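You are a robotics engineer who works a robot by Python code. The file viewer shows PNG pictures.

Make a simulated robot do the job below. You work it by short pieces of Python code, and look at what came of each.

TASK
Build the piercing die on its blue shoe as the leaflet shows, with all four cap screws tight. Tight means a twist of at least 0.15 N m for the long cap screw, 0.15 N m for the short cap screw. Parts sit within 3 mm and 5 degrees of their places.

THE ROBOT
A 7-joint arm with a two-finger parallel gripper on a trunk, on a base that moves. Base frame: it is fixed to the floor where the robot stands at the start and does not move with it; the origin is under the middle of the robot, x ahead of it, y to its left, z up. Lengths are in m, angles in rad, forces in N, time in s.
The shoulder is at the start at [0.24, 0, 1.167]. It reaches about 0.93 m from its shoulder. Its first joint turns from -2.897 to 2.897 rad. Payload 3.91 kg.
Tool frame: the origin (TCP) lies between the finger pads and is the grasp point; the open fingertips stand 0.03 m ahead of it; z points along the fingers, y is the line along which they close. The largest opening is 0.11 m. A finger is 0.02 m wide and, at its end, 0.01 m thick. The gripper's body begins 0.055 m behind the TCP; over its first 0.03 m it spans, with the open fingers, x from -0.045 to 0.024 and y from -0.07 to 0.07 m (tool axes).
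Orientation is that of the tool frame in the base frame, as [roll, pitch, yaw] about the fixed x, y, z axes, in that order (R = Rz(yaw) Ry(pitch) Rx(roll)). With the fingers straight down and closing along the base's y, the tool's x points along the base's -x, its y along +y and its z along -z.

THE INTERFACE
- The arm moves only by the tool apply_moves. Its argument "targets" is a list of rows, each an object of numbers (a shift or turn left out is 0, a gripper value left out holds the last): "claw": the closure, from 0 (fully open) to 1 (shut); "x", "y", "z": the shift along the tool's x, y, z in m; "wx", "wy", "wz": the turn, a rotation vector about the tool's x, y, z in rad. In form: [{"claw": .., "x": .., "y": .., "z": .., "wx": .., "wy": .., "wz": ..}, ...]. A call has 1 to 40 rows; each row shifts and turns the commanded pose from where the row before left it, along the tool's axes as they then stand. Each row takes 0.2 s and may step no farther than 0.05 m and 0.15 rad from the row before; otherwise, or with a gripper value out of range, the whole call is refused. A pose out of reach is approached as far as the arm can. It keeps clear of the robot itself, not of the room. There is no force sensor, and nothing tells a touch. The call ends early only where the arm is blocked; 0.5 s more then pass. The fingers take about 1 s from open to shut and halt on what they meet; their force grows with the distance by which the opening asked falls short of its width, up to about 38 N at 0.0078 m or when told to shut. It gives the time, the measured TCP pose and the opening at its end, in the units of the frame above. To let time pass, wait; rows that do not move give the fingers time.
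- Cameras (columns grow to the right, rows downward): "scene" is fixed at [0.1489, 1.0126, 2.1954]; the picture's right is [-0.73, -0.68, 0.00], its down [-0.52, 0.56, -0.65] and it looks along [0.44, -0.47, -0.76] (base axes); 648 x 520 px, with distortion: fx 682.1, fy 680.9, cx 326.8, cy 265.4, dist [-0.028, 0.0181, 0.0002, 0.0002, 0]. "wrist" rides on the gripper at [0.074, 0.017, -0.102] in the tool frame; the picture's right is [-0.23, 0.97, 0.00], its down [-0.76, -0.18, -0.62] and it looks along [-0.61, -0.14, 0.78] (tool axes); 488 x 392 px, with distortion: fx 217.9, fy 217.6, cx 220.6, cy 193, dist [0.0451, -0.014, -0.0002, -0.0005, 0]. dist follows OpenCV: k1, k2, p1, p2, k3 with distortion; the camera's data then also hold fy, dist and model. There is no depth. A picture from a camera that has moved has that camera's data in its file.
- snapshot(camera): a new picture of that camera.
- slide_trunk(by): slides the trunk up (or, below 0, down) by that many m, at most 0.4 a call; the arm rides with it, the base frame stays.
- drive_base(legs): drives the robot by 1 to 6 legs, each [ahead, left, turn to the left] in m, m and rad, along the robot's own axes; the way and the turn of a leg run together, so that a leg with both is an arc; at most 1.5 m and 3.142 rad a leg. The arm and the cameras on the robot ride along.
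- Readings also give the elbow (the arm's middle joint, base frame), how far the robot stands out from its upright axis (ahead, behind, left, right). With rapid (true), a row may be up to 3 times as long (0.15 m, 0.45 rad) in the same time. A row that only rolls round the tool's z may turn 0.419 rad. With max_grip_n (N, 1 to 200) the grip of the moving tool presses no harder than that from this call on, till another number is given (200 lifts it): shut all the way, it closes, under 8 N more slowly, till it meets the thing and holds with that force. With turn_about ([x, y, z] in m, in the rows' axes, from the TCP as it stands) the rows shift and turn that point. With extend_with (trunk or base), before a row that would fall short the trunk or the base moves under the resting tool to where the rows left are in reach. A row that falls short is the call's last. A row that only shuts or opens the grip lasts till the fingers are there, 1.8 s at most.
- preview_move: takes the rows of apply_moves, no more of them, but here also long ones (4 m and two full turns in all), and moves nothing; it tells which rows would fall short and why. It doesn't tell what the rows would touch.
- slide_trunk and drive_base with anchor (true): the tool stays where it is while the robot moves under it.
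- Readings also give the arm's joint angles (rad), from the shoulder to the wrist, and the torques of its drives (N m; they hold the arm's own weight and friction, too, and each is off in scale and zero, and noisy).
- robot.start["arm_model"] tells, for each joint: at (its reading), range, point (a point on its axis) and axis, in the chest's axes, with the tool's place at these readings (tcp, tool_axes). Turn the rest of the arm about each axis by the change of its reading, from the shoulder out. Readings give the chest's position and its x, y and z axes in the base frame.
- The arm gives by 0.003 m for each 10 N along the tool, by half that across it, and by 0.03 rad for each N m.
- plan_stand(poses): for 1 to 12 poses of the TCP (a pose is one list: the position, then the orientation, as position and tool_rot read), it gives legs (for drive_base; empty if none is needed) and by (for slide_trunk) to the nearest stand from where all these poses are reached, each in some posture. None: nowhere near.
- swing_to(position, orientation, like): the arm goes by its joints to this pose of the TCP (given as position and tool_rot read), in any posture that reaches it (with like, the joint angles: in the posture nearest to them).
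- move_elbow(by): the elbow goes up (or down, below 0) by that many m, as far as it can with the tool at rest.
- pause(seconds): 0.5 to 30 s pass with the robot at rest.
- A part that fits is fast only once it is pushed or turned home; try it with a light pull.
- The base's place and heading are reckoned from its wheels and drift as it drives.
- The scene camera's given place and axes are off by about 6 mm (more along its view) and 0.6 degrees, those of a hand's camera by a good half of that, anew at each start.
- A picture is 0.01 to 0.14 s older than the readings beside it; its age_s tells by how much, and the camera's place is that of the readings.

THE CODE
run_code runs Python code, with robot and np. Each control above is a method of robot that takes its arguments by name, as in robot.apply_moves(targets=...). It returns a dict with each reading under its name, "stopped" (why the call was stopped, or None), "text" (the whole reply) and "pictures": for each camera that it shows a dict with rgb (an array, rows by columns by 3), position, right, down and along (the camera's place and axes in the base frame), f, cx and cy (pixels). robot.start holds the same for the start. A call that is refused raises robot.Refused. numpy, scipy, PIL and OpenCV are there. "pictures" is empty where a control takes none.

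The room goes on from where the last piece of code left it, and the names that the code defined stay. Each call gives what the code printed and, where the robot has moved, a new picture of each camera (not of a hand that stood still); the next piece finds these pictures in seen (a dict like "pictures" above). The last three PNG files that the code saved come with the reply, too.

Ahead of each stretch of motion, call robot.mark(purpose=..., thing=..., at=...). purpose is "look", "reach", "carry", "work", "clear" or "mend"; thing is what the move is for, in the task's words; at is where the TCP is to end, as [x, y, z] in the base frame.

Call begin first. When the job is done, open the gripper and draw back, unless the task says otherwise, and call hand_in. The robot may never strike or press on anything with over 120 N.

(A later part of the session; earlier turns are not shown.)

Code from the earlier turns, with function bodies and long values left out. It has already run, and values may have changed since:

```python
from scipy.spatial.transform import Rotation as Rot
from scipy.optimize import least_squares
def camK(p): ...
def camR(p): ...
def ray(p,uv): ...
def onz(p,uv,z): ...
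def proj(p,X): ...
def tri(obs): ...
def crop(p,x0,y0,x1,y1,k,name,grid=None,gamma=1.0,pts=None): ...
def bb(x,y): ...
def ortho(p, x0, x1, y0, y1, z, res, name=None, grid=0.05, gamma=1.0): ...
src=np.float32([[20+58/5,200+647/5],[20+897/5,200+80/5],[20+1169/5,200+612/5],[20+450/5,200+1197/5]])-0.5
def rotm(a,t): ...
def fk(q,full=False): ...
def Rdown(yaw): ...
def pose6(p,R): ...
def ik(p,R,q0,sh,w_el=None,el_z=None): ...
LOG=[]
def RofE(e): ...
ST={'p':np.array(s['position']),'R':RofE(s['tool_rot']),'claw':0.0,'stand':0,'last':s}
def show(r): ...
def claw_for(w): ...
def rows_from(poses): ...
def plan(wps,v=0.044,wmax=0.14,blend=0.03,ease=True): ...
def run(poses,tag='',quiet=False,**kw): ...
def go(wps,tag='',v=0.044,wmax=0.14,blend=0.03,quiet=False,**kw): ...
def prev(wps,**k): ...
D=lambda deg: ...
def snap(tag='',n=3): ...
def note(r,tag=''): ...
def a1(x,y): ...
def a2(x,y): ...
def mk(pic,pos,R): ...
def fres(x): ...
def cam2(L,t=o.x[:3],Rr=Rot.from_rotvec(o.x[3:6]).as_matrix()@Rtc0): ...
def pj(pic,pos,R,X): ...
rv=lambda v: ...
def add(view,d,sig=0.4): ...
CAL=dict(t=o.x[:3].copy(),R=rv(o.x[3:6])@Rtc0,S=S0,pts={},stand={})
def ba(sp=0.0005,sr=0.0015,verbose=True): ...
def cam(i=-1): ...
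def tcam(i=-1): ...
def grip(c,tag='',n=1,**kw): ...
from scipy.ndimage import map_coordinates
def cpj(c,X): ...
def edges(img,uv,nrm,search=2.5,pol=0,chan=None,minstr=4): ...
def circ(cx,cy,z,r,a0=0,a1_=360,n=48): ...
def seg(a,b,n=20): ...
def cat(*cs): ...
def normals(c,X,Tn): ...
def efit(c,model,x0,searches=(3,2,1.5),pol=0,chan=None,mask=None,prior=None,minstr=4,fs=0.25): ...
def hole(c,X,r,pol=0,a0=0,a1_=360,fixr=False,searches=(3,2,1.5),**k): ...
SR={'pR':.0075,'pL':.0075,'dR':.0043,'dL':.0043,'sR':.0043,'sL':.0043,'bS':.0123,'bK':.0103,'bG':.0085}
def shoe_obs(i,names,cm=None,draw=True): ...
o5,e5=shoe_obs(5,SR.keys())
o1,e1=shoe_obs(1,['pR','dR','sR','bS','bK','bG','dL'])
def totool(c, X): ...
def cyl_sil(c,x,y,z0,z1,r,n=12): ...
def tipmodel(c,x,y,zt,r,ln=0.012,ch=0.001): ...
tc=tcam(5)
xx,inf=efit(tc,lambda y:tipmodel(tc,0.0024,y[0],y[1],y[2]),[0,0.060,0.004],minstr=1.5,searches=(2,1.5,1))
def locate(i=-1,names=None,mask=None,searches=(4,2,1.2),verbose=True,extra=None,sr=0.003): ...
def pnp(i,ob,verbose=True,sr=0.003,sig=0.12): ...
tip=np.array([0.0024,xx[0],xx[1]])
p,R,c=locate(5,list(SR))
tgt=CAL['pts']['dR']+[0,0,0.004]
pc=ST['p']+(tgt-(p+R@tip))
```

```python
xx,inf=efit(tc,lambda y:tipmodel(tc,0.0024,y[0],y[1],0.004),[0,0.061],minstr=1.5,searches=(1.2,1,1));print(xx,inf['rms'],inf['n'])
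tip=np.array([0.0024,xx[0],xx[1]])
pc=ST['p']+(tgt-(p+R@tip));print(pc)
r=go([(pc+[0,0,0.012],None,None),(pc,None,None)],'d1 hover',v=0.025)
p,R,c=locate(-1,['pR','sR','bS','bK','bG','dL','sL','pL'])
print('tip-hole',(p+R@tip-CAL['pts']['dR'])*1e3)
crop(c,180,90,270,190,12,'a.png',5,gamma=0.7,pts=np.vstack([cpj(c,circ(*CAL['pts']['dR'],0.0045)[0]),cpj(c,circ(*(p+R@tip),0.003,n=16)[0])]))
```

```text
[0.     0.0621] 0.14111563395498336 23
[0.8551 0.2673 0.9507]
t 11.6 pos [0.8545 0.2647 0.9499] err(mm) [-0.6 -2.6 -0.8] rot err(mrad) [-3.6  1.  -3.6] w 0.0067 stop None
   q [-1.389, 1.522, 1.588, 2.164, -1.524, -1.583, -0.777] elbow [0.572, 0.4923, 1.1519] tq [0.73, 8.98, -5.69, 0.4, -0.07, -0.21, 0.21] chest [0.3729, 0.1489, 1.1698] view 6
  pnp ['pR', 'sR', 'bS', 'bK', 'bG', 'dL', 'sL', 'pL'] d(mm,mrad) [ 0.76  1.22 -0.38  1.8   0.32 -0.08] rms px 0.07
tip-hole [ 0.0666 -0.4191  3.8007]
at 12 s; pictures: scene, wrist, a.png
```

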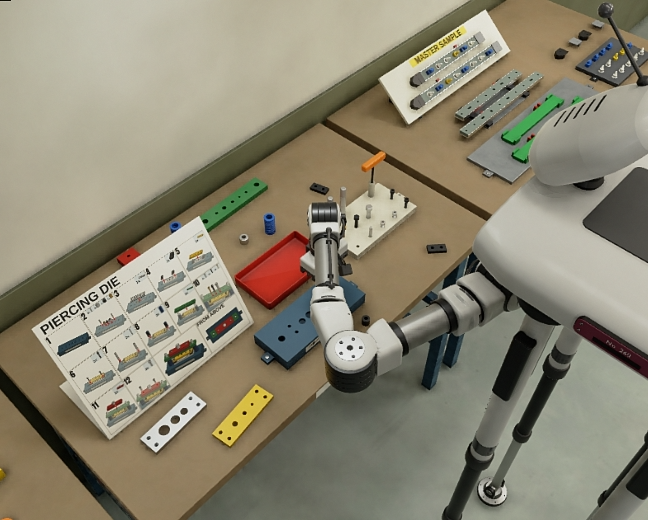

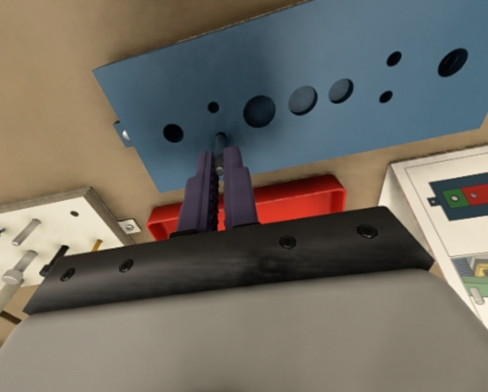

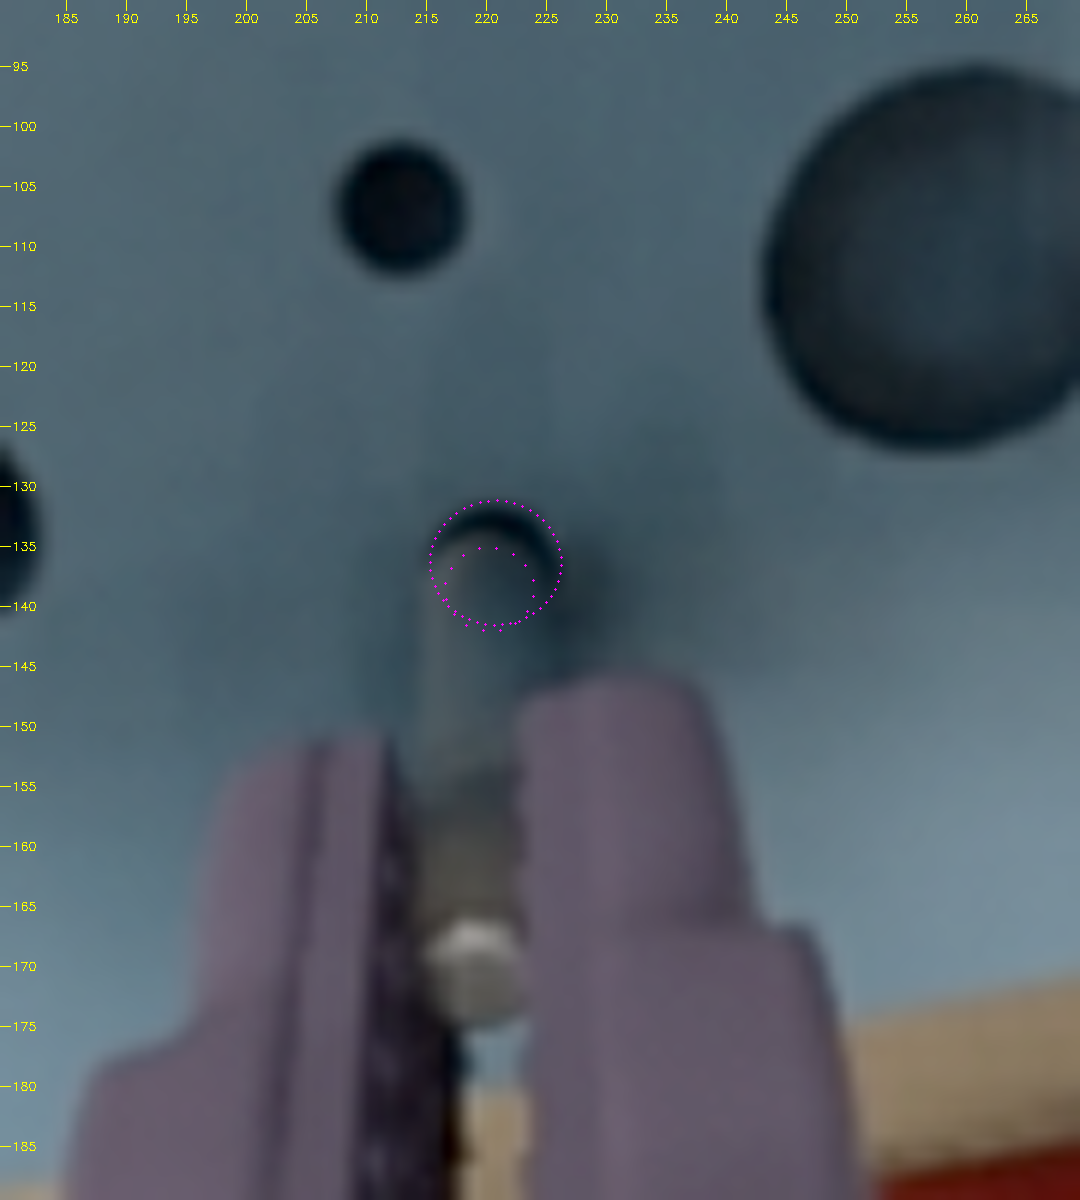

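```python
robot.mark(purpose='work',thing='dowel pin',at=[0.855,0.267,0.93])
def rel(*ds,tag='',v=0.01,claw=None,**k):
    p0=ST['p'].copy();return go([(p0+np.array(d)*1e-3,None,claw) for d in ds],tag,v=v,**k)
r=rel((-0.05,0.4,-2),(-0.05,0.4,-15),tag='d1 in',v=0.005)
N1=['pR','sR','bS','bK','bG','dL','sL','pL']
p,R,c=locate(-1,N1)
print('tip-hole',(p+R@tip-CAL['pts']['dR'])*1e3,'est-cmd',(p-ST['p'])*1e3)
crop(c,180,90,270,190,10,'a.png',5,gamma=0.7,pts=np.vstack([cpj(c,circ(*CAL['pts']['dR'],0.0045)[0])]))
```

```text
t 13.0 pos [0.8556 0.2672 0.9354] err(mm) [ 0.6 -0.5 -0.3] rot err(mrad) [-5.6  4.  -4.6] w 0.0067 stop None
   q [-1.388, 1.517, 1.627, 2.155, -1.503, -1.553, -0.77] elbow [0.5748, 0.4934, 1.1516] tq [-1.13, 8.7, -5.68, -1.09, 0.95, -0.1, 0.26] chest [0.3727, 0.1482, 1.1688] view 7
  pnp ['pR', 'sR', 'bS', 'bK', 'bG', 'dL', 'sL', 'pL'] d(mm,mrad) [-0.03 -0.52 -0.45  2.17  0.7   0.74] rms px 0.09
tip-hole [  0.1676   0.2457 -10.76  ] est-cmd [ 0.537  -0.9863 -0.7599]
at 13 s; pictures: scene, wrist, a.png
```

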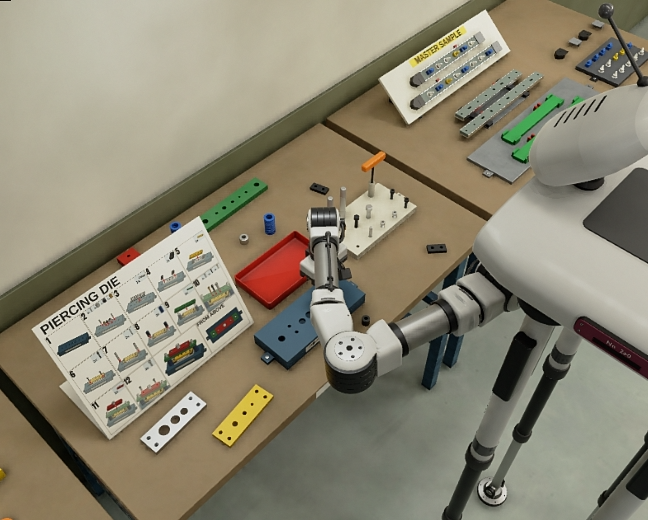

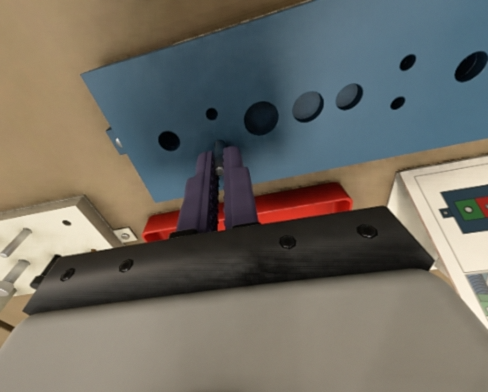

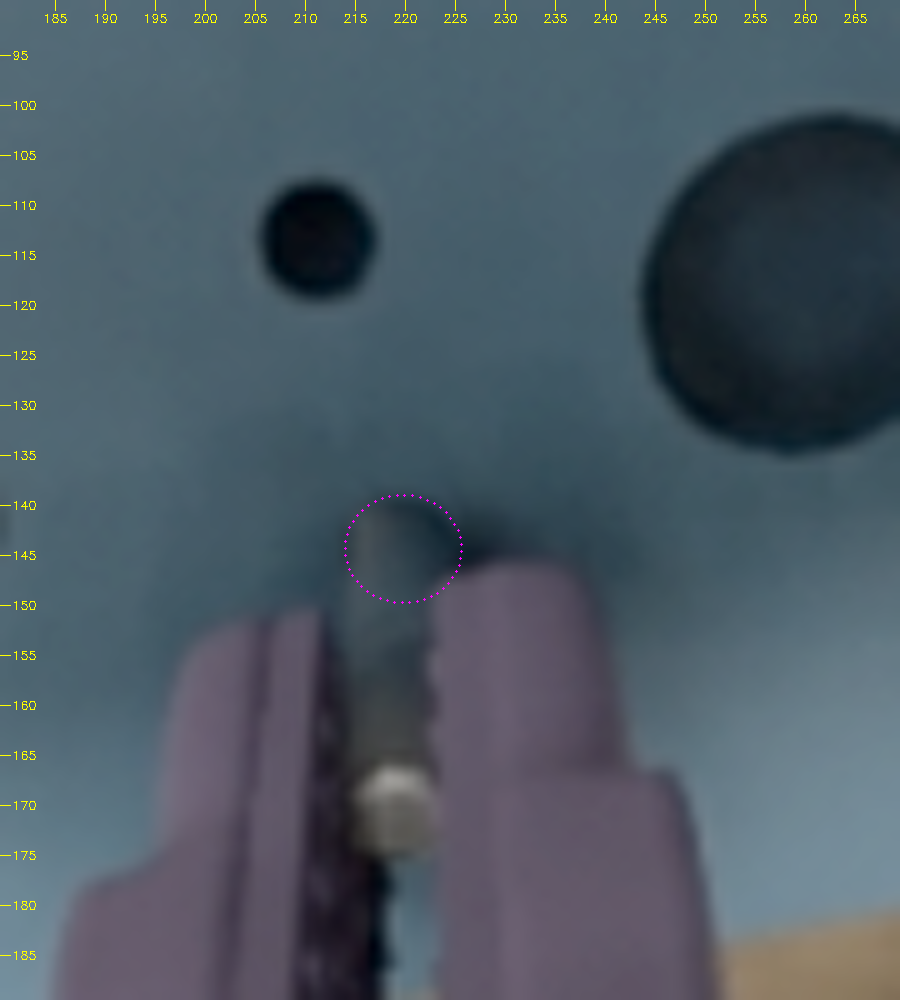

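```python
def state(names,hole_=None,tp=None):
    p,R,c=locate(-1,names,verbose=False)
    s_='est-cmd %s rot %s'%(((p-ST['p'])*1e3).round(2),(Rot.from_matrix(R@ST['R'].T).as_rotvec()*1e3).round(1))
    if hole_ is not None: s_+=' tip-hole %s'%(((p+R@tp-CAL['pts'][hole_])*1e3).round(2))
    print(s_);return p,R,c
for k in range(3):
    r=rel((0,0,-5),tag='d1 in',v=0.005)
    p,R,c=state(N1,'dR',tip)
    if (p-ST['p'])[2]>0.003: break
crop(c,180,90,270,190,10,'a.png',5,gamma=0.7,pts=np.vstack([cpj(c,circ(*CAL['pts']['dR'],0.0045)[0])]))
```

```text
t 13.5 pos [0.8552 0.2661 0.9327] err(mm) [ 0.2 -1.6  2. ] rot err(mrad) [-4.6 -1.  -2.6] w 0.0067 stop None
   q [-1.389, 1.513, 1.632, 2.157, -1.492, -1.55, -0.773] elbow [0.5775, 0.4924, 1.1486] tq [-0.62, 7.76, -3.55, -0.64, 0.71, -0.11, 0.2] chest [0.3724, 0.1482, 1.169] view 8
est-cmd [ 0.3  -1.04  1.32] rot [-1.3  0.8 -3.2] tip-hole [  0.17   0.32 -13.69]
t 14.0 pos [0.8552 0.2662 0.9326] err(mm) [ 0.2 -1.5  6.9] rot err(mrad) [-4.6 -1.  -2.6] w 0.0067 stop None
   q [-1.388, 1.51, 1.634, 2.154, -1.491, -1.55, -0.77] elbow [0.5775, 0.4924, 1.1486] tq [-0.54, 6.6, -1.73, -1.67, 1.14, -0.05, 0.24] chest [0.3706, 0.1478, 1.1692] view 9
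est-cmd [ 0.35 -0.86  6.21] rot [-2.8  0.6 -3.4] tip-hole [  0.24   0.41 -13.8 ]
at 14 s; pictures: scene, wrist, a.png
```

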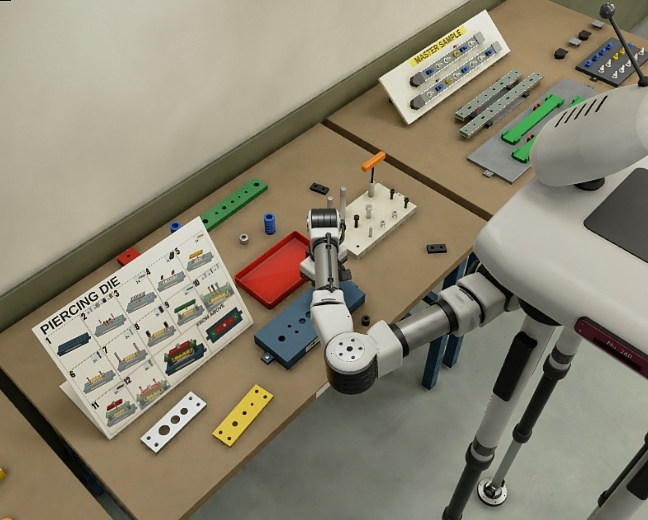

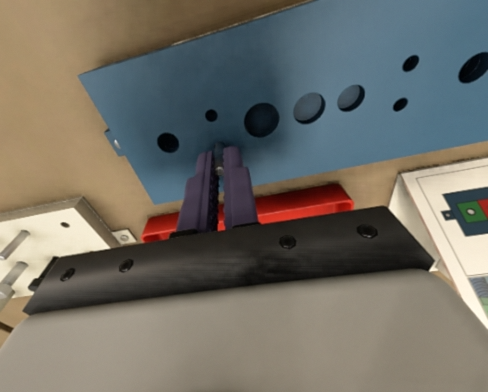

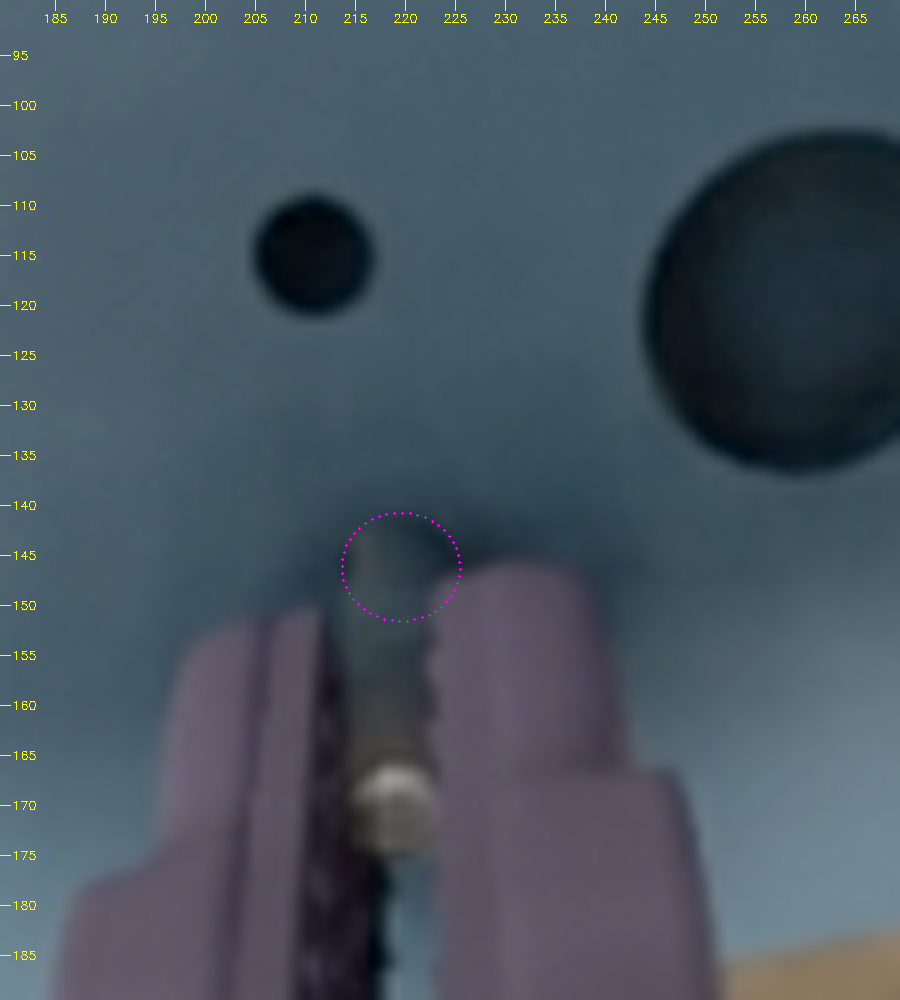

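```python
r=rel((0,0,-6),tag='d1 press',v=0.005)
p,R,c=state(N1,'dR',tip)
crop(c,180,120,270,190,8,'a.png',5,gamma=0.7)
dz=(p-ST['p'])[2]
if (p+R@tip-CAL['pts']['dR'])[2]>-0.0148:
    r=rel((0,0,dz*1e3+0.8+2.5),tag='d1 pull',v=0.008)
    p,R,c=state(N1,'dR',tip)
    crop(c,180,120,270,190,8,'b.png',5,gamma=0.7)
```

```text
t 14.6 pos [0.8555 0.2664 0.9262] err(mm) [ 0.5 -1.3  6.5] rot err(mrad) [-4.6 -4.  -2.6] w 0.0069 stop None
   q [-1.388, 1.504, 1.642, 2.154, -1.477, -1.545, -0.771] elbow [0.5734, 0.4929, 1.1414] tq [0.15, 6.35, -0.7, -1.6, 0.63, -0.2, 0.26] chest [0.3709, 0.148, 1.1689] view 10
est-cmd [ 0.82 -1.03  8.46] rot [-1.1 -3.1 -3.3] tip-hole [  0.93   0.35 -17.56]
at 15 s; pictures: scene, wrist, a.png
```

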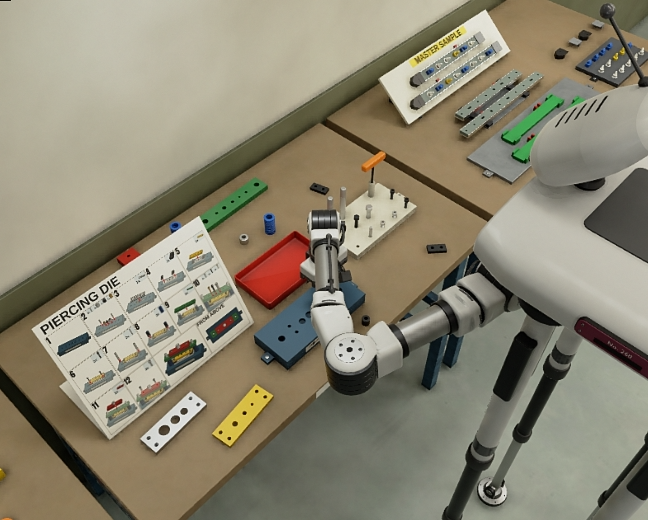

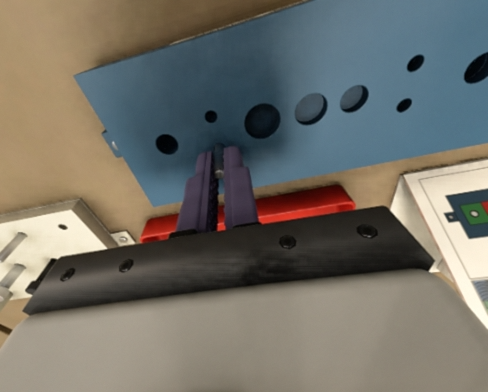

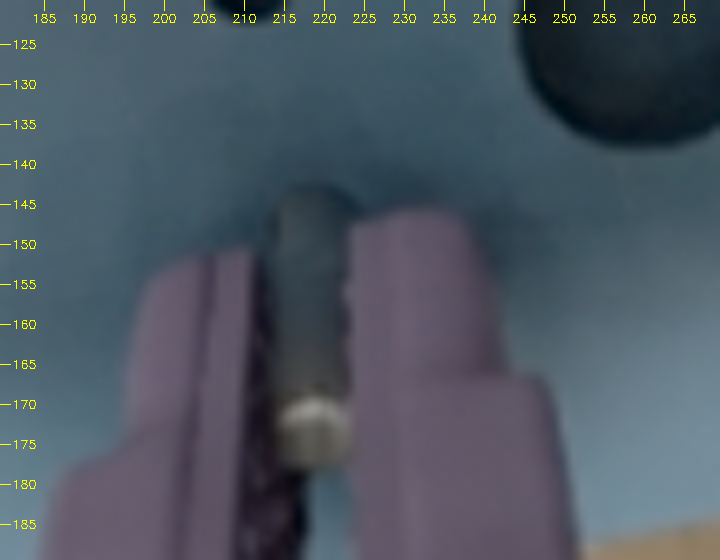

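```python
r=rel((0,0,8.46+0.8+3),tag='d1 pull',v=0.008)
p,R,c=state(N1,'dR',tip)
crop(c,180,120,270,190,8,'b.png',5,gamma=0.7)
```

```text
t 15.5 pos [0.8567 0.2659 0.9322] err(mm) [ 1.7 -1.8  0.2] rot err(mrad) [-1.6  2.  -3.6] w 0.0067 stop None
   q [-1.388, 1.508, 1.63, 2.155, -1.491, -1.555, -0.771] elbow [0.5756, 0.4967, 1.1442] tq [-0.57, 9.18, -5.16, 0.37, 0.32, -0.15, 0.22] chest [0.3728, 0.1479, 1.1687] view 11
est-cmd [ 1.1  -1.04 -0.83] rot [-1.   3.3 -2.7] tip-hole [  0.83   0.35 -14.58]
at 15 s; pictures: scene, wrist, b.png
```

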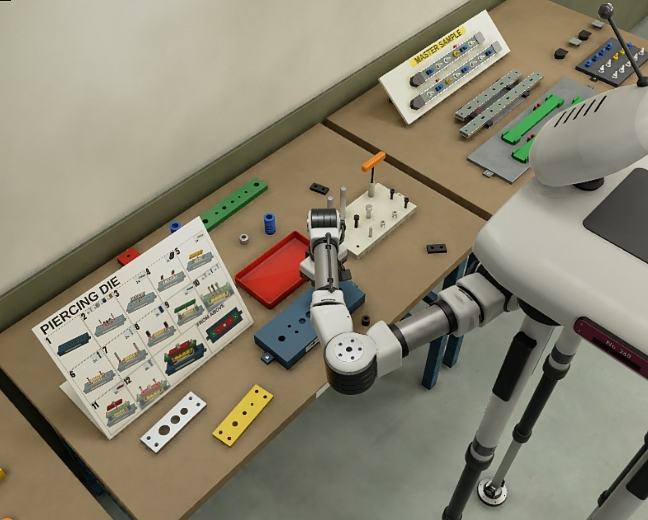

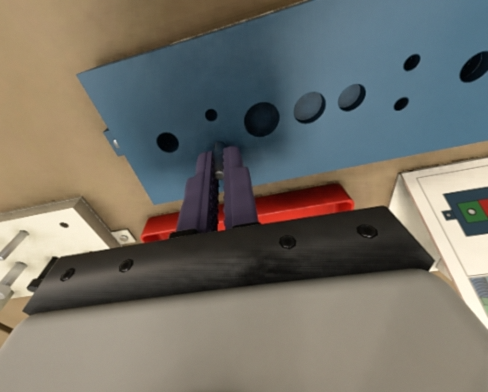

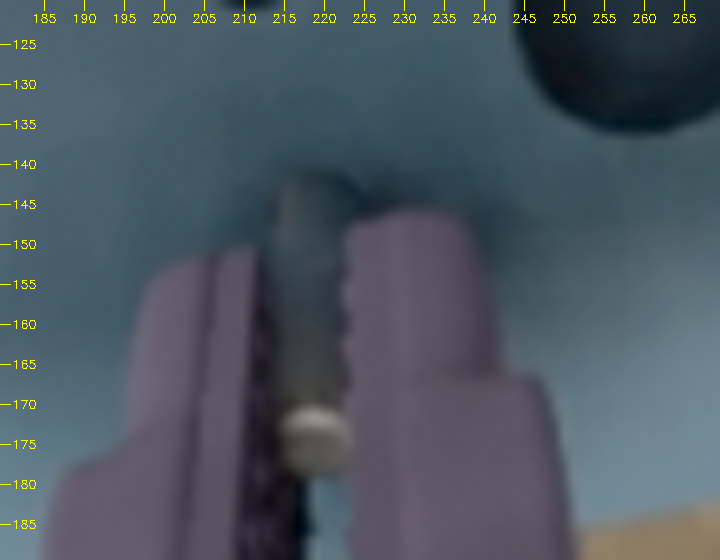

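```python
r=rel((-0.5,0,-5),tag='d1 seat',v=0.008)
robot.mark(purpose='clear',thing='dowel pin',at=[0.855,0.267,0.97])
r=grip(claw_for(0.026),'d1 rel')
robot.mark(purpose='reach',thing='second dowel pin',at=[0.912,0.027,0.917])
p0=ST['p'].copy()
r=go([(p0+[0,0,0.055],None,None),((0.9120,0.0266,0.975),None,None),((0.9120,0.0266,0.917),None,None)],'d2 pre',v=0.04)
def camc(i=-1,bias=(0.001,0,-0.00085)):
    L=LOG[i];p=L['cp']+np.array(bias);R=L['R'];return mk(L['pic'],p+R@CAL['t'],R@CAL['R'])
c=camc(bias=(0.0016,0.0006,-0.0008))
crop(c,170,90,330,200,9,'a.png',5,gamma=0.7,pts=proj(c,[CAL['pts'][n] for n in ('d1b','d2t','d2b','rc1')]))
crop(LOG[-2]['pic'],170,110,270,200,9,'b.png',5,gamma=0.7)
```

```text
t 15.9 pos [0.8561 0.2665 0.9273] err(mm) [ 1.6 -1.2  0.3] rot err(mrad) [-1.6 -2.  -3.6] w 0.0067 stop None
   q [-1.389, 1.503, 1.639, 2.159, -1.477, -1.55, -0.775] elbow [0.5746, 0.4946, 1.1419] tq [-0.54, 7.54, -3.92, 0.7, -0.09, -0.16, 0.18] chest [0.3729, 0.148, 1.169] view 12
t 16.7 pos [0.8563 0.2659 0.9256] err(mm) [ 1.8 -1.8 -1.4] rot err(mrad) [-1.6 -2.  -3.6] w 0.0263 stop None
   q [-1.389, 1.501, 1.642, 2.159, -1.471, -1.548, -0.775] elbow [0.5726, 0.4935, 1.1401] tq [-0.32, 8.73, -5.29, 0.14, 0.02, -0.15, 0.21] chest [0.3729, 0.1479, 1.1688] view 13
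t 19.2 pos [0.9133 0.0256 0.9161] err(mm) [ 1.3 -1.  -0.9] rot err(mrad) [-1.6 -2.  -3.6] w 0.0263 stop None
   q [-0.723, 1.501, 1.646, 1.965, -1.475, -1.525, -1.25] elbow [0.7677, 0.3562, 1.142] tq [-0.7, 9.3, -5.47, 0.23, 0.14, -0.03, 0.19] chest [0.3733, 0.1475, 1.1674] view 14
at 19 s; pictures: scene, wrist, a.png, b.png
```

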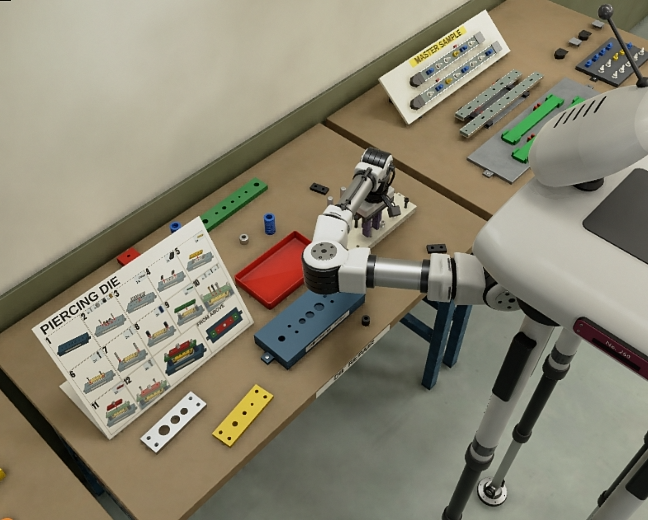

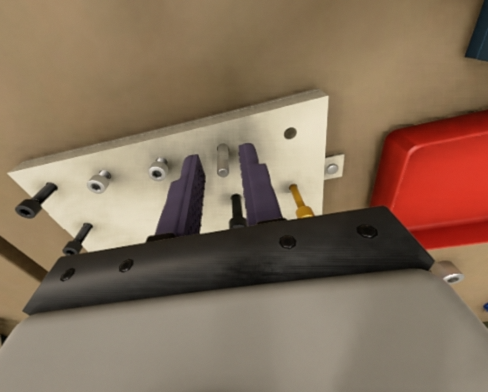

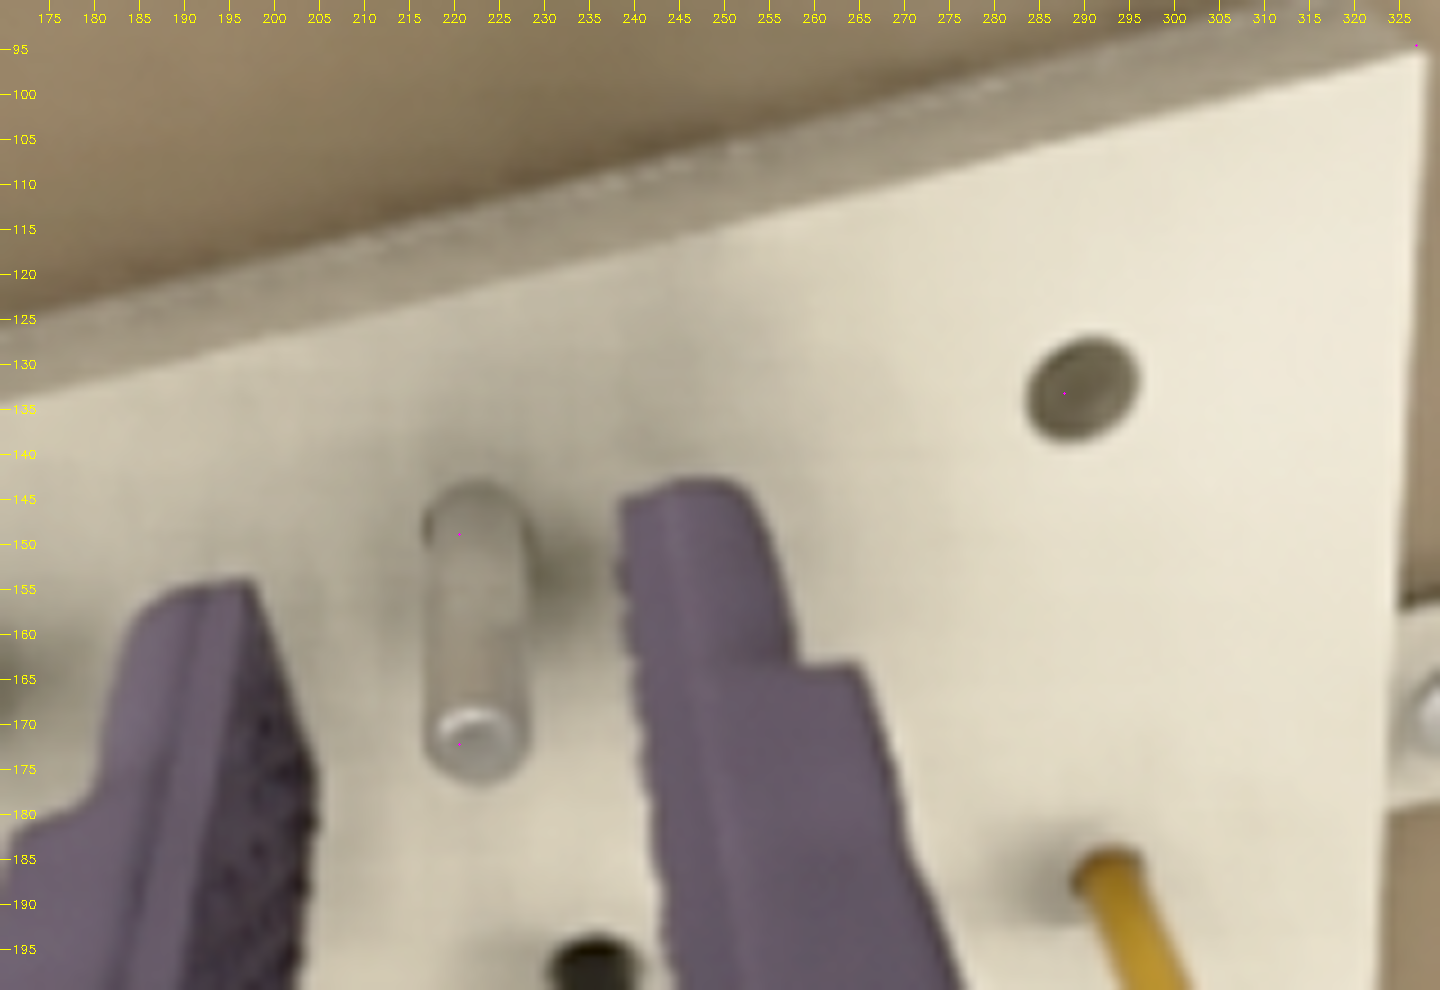

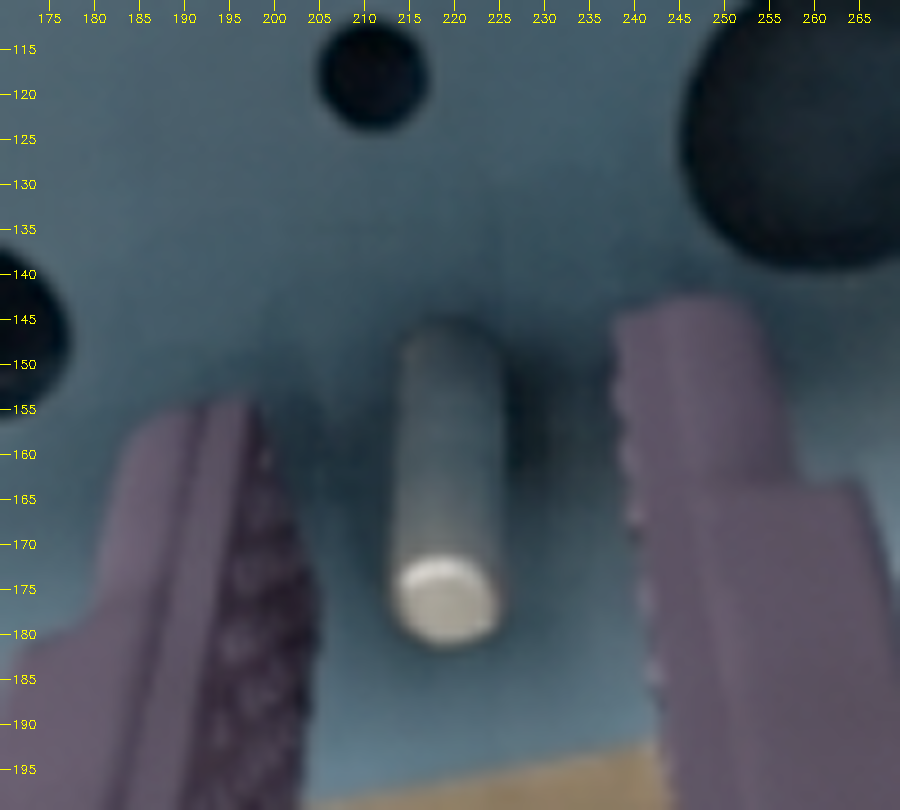

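```python
tc=tcam(-1)
top2=onz(tc,(222.3,172.2),0.0152);print(top2,onz(tcam(4),(218.7,170.5),0.0152))
r=run([(ST['p']+[0,0.0019,0],ST['R'],claw_for(0.02)),(ST['p']+[0,0.0019,0],ST['R'],1.0)],'d2 grip')
robot.mark(purpose='carry',thing='second dowel pin',at=[0.853,0.389,0.93])
tip=np.array([top2[0],0,0.0621])
pc=CAL['pts']['dL']+[0,0,0.005]-D(180)@tip-np.array([0.0005,-0.0010,-0.0008])
p0=ST['p'].copy()
r=go([(p0+[0,0,0.075],None,None),(pc+[0,0,0.04],None,None),(pc,None,None)],'d2 hover',v=0.04)
p,R,c=state(['pL','sL','bS','bK','bG','sR','pR'],'dL',tip)
tc=tcam(-1)
crop(c,180,100,270,190,12,'a.png',5,gamma=0.7,pts=np.vstack([cpj(c,circ(*CAL['pts']['dL'],0.0045)[0]),cpj(tc,tipmodel(tc,*tip,0.004)[0])]))
crop(LOG[-2]['pic'],170,110,270,200,9,'b.png',5,gamma=0.7)
```

```text
[0.0003 0.0011 0.0152] [ 0.0022 -0.0009  0.0152]
t 20.1 pos [0.9133 0.0286 0.9152] err(mm) [ 1.3  0.1 -1.8] rot err(mrad) [-1.6 -2.  -3.6] w 0.0064 stop None
   q [-0.728, 1.499, 1.646, 1.965, -1.475, -1.525, -1.244] elbow [0.7656, 0.3617, 1.137] tq [-0.31, 9.97, -5.28, 0.09, 0.02, -0.28, 0.24] chest [0.3733, 0.1475, 1.1674] view 15
t 23.1 pos [0.8534 0.3903 0.9498] err(mm) [ 1.9  0.5 -1.8] rot err(mrad) [-1.6 -2.  -3.6] w 0.0064 stop None
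   q [-1.571, 1.524, 1.564, 1.993, -1.531, -1.593, -0.424] elbow [0.5096, 0.5051, 1.1473] tq [0.14, 9.86, -5.87, 0.22, 0.23, -0.19, 0.24] chest [0.373, 0.1492, 1.1639] view 16
est-cmd [ 0.86  0.42 -0.  ] rot [ 1.7 -2.1 -2.1] tip-hole [0.49 1.53 5.8 ]
at 23 s; pictures: scene, wrist, a.png, b.png
```

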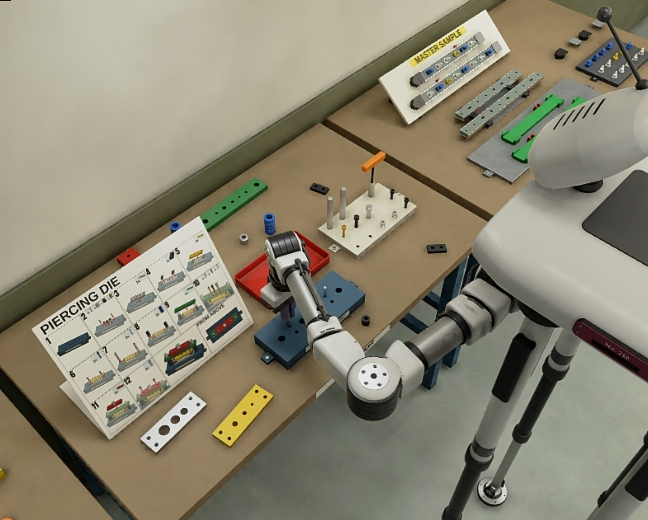

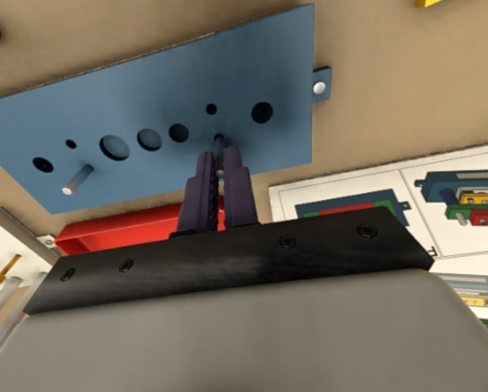

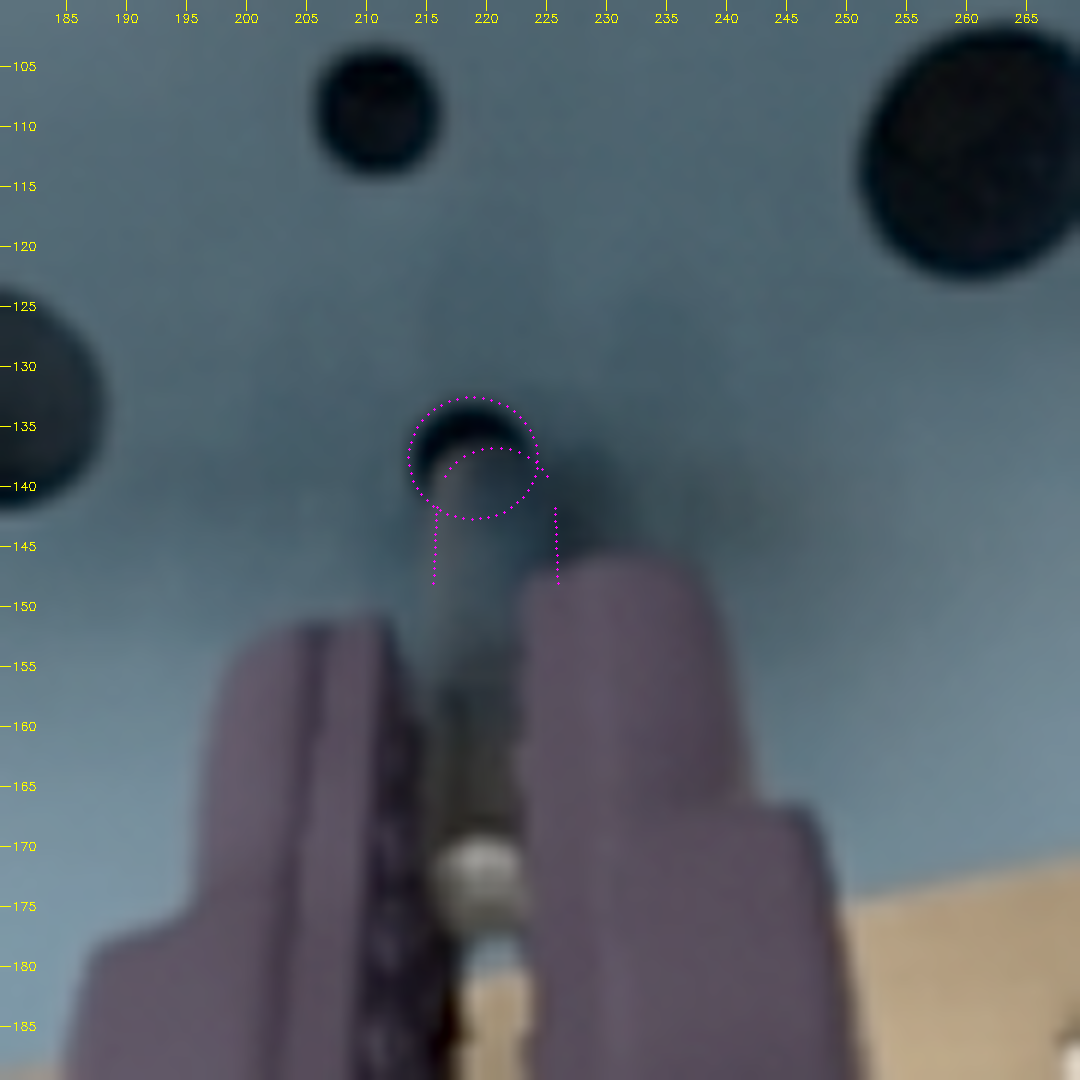

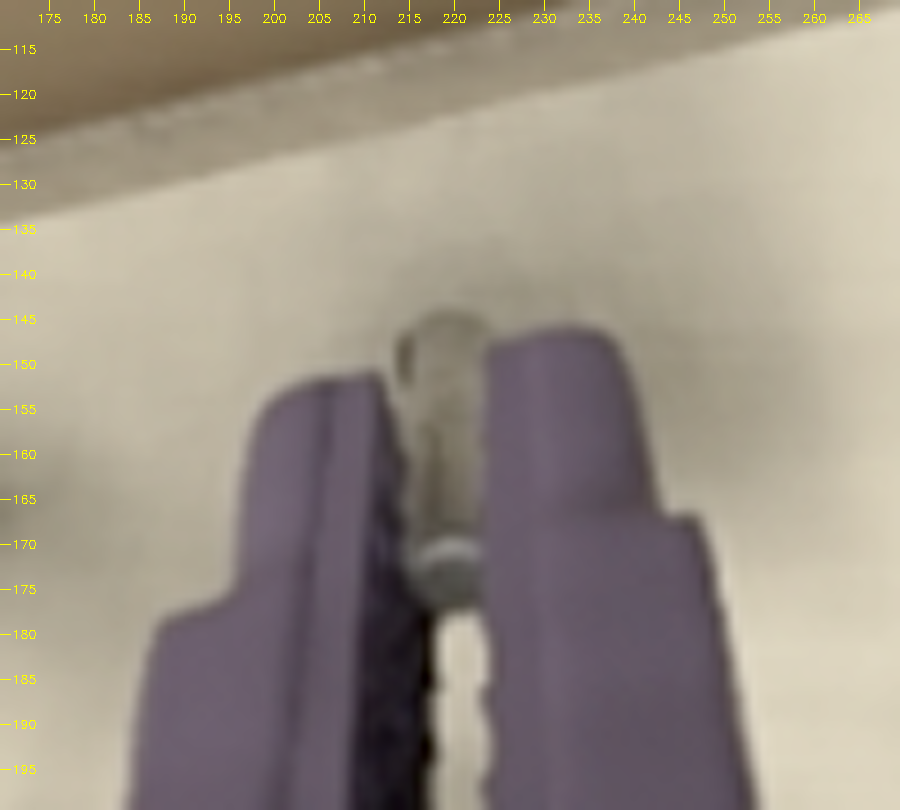

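```python
robot.mark(purpose='work',thing='second dowel pin',at=[0.852,0.389,0.93])
N2=['pL','sL','bS','bK','bG','sR','pR']
r=rel((-0.4,-1.2,-3.5),(-0.4,-1.2,-12),tag='d2 in',v=0.005,blend=0.001)
p,R,c=state(N2,'dL',tip)
if (p-ST['p'])[2]<0.0015:
    r=rel((0,0,-11),tag='d2 in',v=0.006)
    p,R,c=state(N2,'dL',tip)
crop(c,180,100,270,190,10,'a.png',5,gamma=0.7,pts=cpj(c,circ(*CAL['pts']['dL'],0.0045)[0]))
```

```text
t 24.2 pos [0.8524 0.3885 0.9388] err(mm) [ 1.3 -0.1 -0.8] rot err(mrad) [-1.6 -4.  -3.6] w 0.0064 stop None
   q [-1.573, 1.506, 1.585, 1.998, -1.506, -1.581, -0.428] elbow [0.5086, 0.506, 1.14] tq [-0.12, 9.41, -5.45, -0.05, 0.14, -0.21, 0.22] chest [0.3731, 0.1492, 1.1639] view 17
est-cmd [0.45 0.34 0.11] rot [ 1.9 -4.  -2.5] tip-hole [-0.2   0.26 -6.09]
t 24.9 pos [0.8511 0.3879 0.9325] err(mm) [-0.  -0.7  3.9] rot err(mrad) [ 4.6 -8.  -3.6] w 0.0064 stop None
   q [-1.571, 1.496, 1.599, 2.0, -1.485, -1.574, -0.431] elbow [0.511, 0.5063, 1.1347] tq [0.94, 7.37, -2.53, 0.53, -0.87, -0.16, 0.22] chest [0.3719, 0.1477, 1.1647] view 18
est-cmd [ 0.31 -0.18  4.09] rot [ 7.1 -8.7 -1.5] tip-hole [ -0.05   0.06 -13.11]
at 25 s; pictures: scene, wrist, a.png
```

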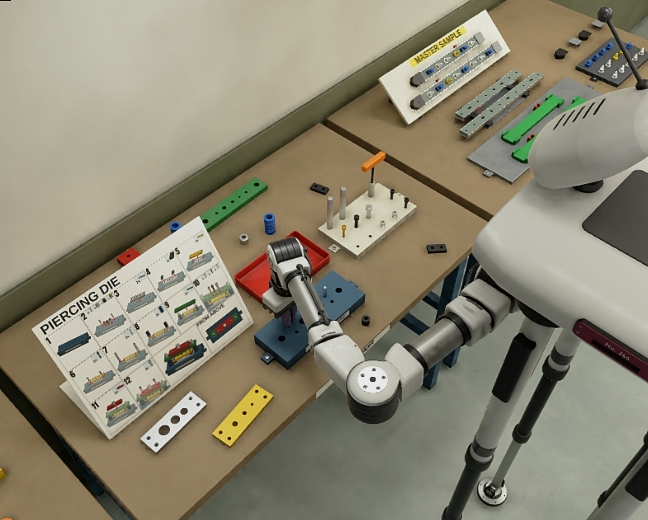

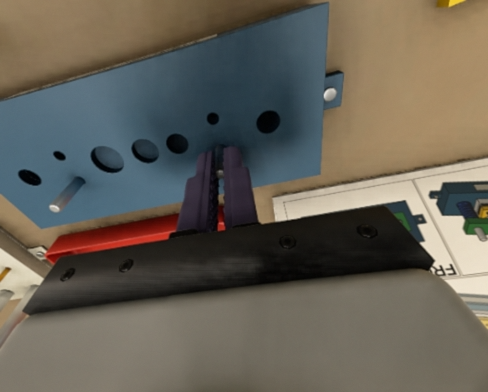

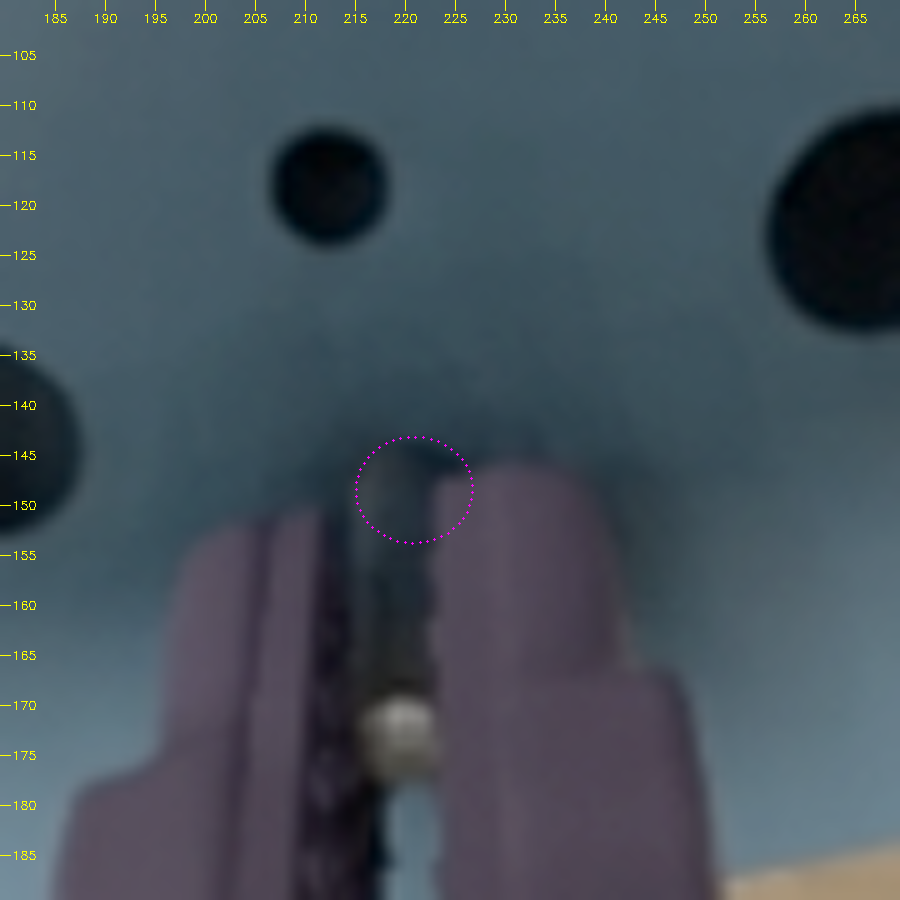

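```python
for i,nm in ((6,N1),(16,N2)):
    oo,_=shoe_obs(i,nm,cm=mk(LOG[i]['pic'],LOG[i]['pe']+LOG[i]['Re']@CAL['t'],LOG[i]['Re']@CAL['R']));add(i,oo,0.12)
add(14,{'d1b':(289.8,132.7),'d2b':(222.7,148.6),'d2t':(222.3,172.2),'rc1':(328.2,95.2)},0.35)
ba()
SC=CAL['S'];ZT=0.849
print('leaflet bottom',onz(SC,src[2],ZT),onz(SC,src[3],ZT),onz(SC,(20+197/5-.5,200+933/5-.5),ZT))
for z in (1.09,1.10,1.11,1.12): print(onz(SC,src[0],z),onz(SC,src[1],z))
print('strut',onz(CAL['cam'][1],a1(1226,978),ZT+0.003),onz(CAL['cam'][5],(431.5,230.3),ZT+.003),onz(CAL['cam'][1],a1(974,1037),ZT+.003))
for n,t,b in [('black',bb(930,941),bb(928,962)),('silver',bb(319,537),bb(321,556)),('spring',bb(447,435),bb(452,505))]:
    pb=onz(SC,b,ZT);zs=np.linspace(0.85,0.93,81);e=[np.linalg.norm(onz(SC,t,z)[:2]-pb[:2]) for z in zs];print(n,pb,zs[np.argmin(e)],onz(SC,t,zs[np.argmin(e)]))
print('brass',onz(CAL['cam'][5],(456.5,252.5),ZT),onz(CAL['cam'][5],(465,262),ZT+0.02))
```

```text
6 pR [0.8409 0.229  0.8837] d=16.16 rms 0.09 48
6 sR [0.8286 0.266  0.8837] d=8.27 rms 0.07 48
6 bS [0.8404 0.2992 0.8837] d=24.36 rms 0.12 48
6 bK [0.8399 0.3312 0.8837] d=20.67 rms 0.13 48
6 bG [0.8398 0.3573 0.8837] d=16.55 rms 0.07 48
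6 dL [0.8517 0.3888 0.8837] d=8.25 rms 0.12 48
6 sL [0.8276 0.3886 0.8837] d=8.34 rms 0.12 48
6 pL [0.8394 0.426  0.8837] d=16.31 rms 0.09 48
16 pL [0.8394 0.4259 0.8837] d=16.42 rms 0.10 48
16 sL [0.8275 0.3884 0.8837] d=8.24 rms 0.07 48
16 bS [0.8403 0.2993 0.8837] d=24.37 rms 0.10 48
16 bK [0.84   0.3313 0.8837] d=20.41 rms 0.08 48
16 bG [0.8399 0.3574 0.8837] d=16.35 rms 0.10 48
16 sR [0.8286 0.266  0.8837] d=7.99 rms 0.10 48
16 pR [0.841  0.229  0.8837] d=15.88 rms 0.11 48
cost 34.30643196279795 n 245 t [ 0.0764  0.0186 -0.1039] +- [0.0007 0.0003 0.0011] rot [ 0.0041 -0.0005  0.0059] +- [0.0015 0.0029 0.0017] fing [0.0096 0.0024] scene [ 0.0008 -0.0019  0.0009 -0.0071  0.0006  0.0078]
 view 1 A [ 0.   0.1  0.3  0.2 -0.2 -0.3]
 view 2 B [-0.6 -0.3 -0.2 -0.1  0.4 -0.2]
 view 3 d1 pre [ 0.7 -0.  -0.2  0.1 -0.3 -0. ]
 view 5 d1 mid [ 0.  -0.3 -0.3 -1.   0.2  0.2]
 view 6 d1 hover [ 0.8  1.1 -0.5  0.2 -0.5 -0.6]
 view 14 d2 pre [-0.2  0.1  0.4  0.1  0.1  0.1]
 view 16 d2 hover [-0.6 -0.4  0.6  0.4  0.3  0.4]
  bG [0.84   0.357  0.8834] +- [0.8 0.4 1.2]
  bK [0.8402 0.331  0.8834] +- [0.7 0.4 1.2]
  bS [0.8405 0.2989 0.8834] +- [0.7 0.4 1.2]
  c1 [0.7865 0.1917 0.8834] +- [0.7 0.4 1.2]
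  c2 [0.8959 0.1925 0.8834] +- [0.8 0.4 1.2]
  c2b [0.8958 0.1926 0.849 ] +- [0.8 0.4 1.5]
  d1b [0.9122 0.0771 0.8687] +- [0.8 0.4 1.2]
  d1t [0.9125 0.0771 0.901 ] +- [0.8 0.4 1.3]
  d2b [0.9129 0.0269 0.8687] +- [0.8 0.4 1.2]
  d2t [0.913  0.0268 0.901 ] +- [0.8 0.5 1.3]
  dL [0.8518 0.3884 0.8834] +- [0.8 0.5 1.2]
  dR [0.8529 0.266  0.8834] +- [0.7 0.3 1.2]
  gold [0.9627 0.0777 0.9072] +- [2.  0.6 2.6]
  pL [0.8395 0.4254 0.8834] +- [0.8 0.5 1.2]
  pR [0.8411 0.2287 0.8834] +- [0.7 0.3 1.2]
  rc1 [0.892  0.1023 0.8687] +- [0.7 0.3 1.2]
  rc2 [ 0.894  -0.1486  0.8687] +- [1.  1.  1.2]
  rc3 [1.0327 0.1043 0.8687] +- [1.3 0.8 1.2]
  sL [0.8278 0.3881 0.8834] +- [0.8 0.5 1.2]
  sR [0.8287 0.2658 0.8834] +- [0.7 0.3 1.2]
leaflet bottom [0.9401 0.424  0.849 ] [0.9356 0.8452 0.849 ] [1.1264 0.8488 0.849 ]
[1.1044 0.8446 1.09  ] [1.108  0.4124 1.09  ]
[1.0958 0.8461 1.1   ] [1.0994 0.4178 1.1   ]
[1.0871 0.8476 1.11  ] [1.0907 0.4232 1.11  ]
[1.0785 0.8491 1.12  ] [1.082  0.4286 1.12  ]
strut [1.1156 0.5105 0.852 ] [1.1178 0.5096 0.852 ] [1.1288 0.4266 0.852 ]
black [0.7438 0.2368 0.849 ] 0.866 [0.7439 0.2365 0.866 ]
silver [1.1563 0.2601 0.849 ] 0.864 [1.1561 0.26   0.864 ]
spring [1.1328 0.1857 0.849 ] 0.903 [1.1326 0.1853 0.903 ]
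brass [1.1925 0.5705 0.849 ] [1.1895 0.567  0.869 ]
at 25 s; pictures: none, as the robot has not moved
```

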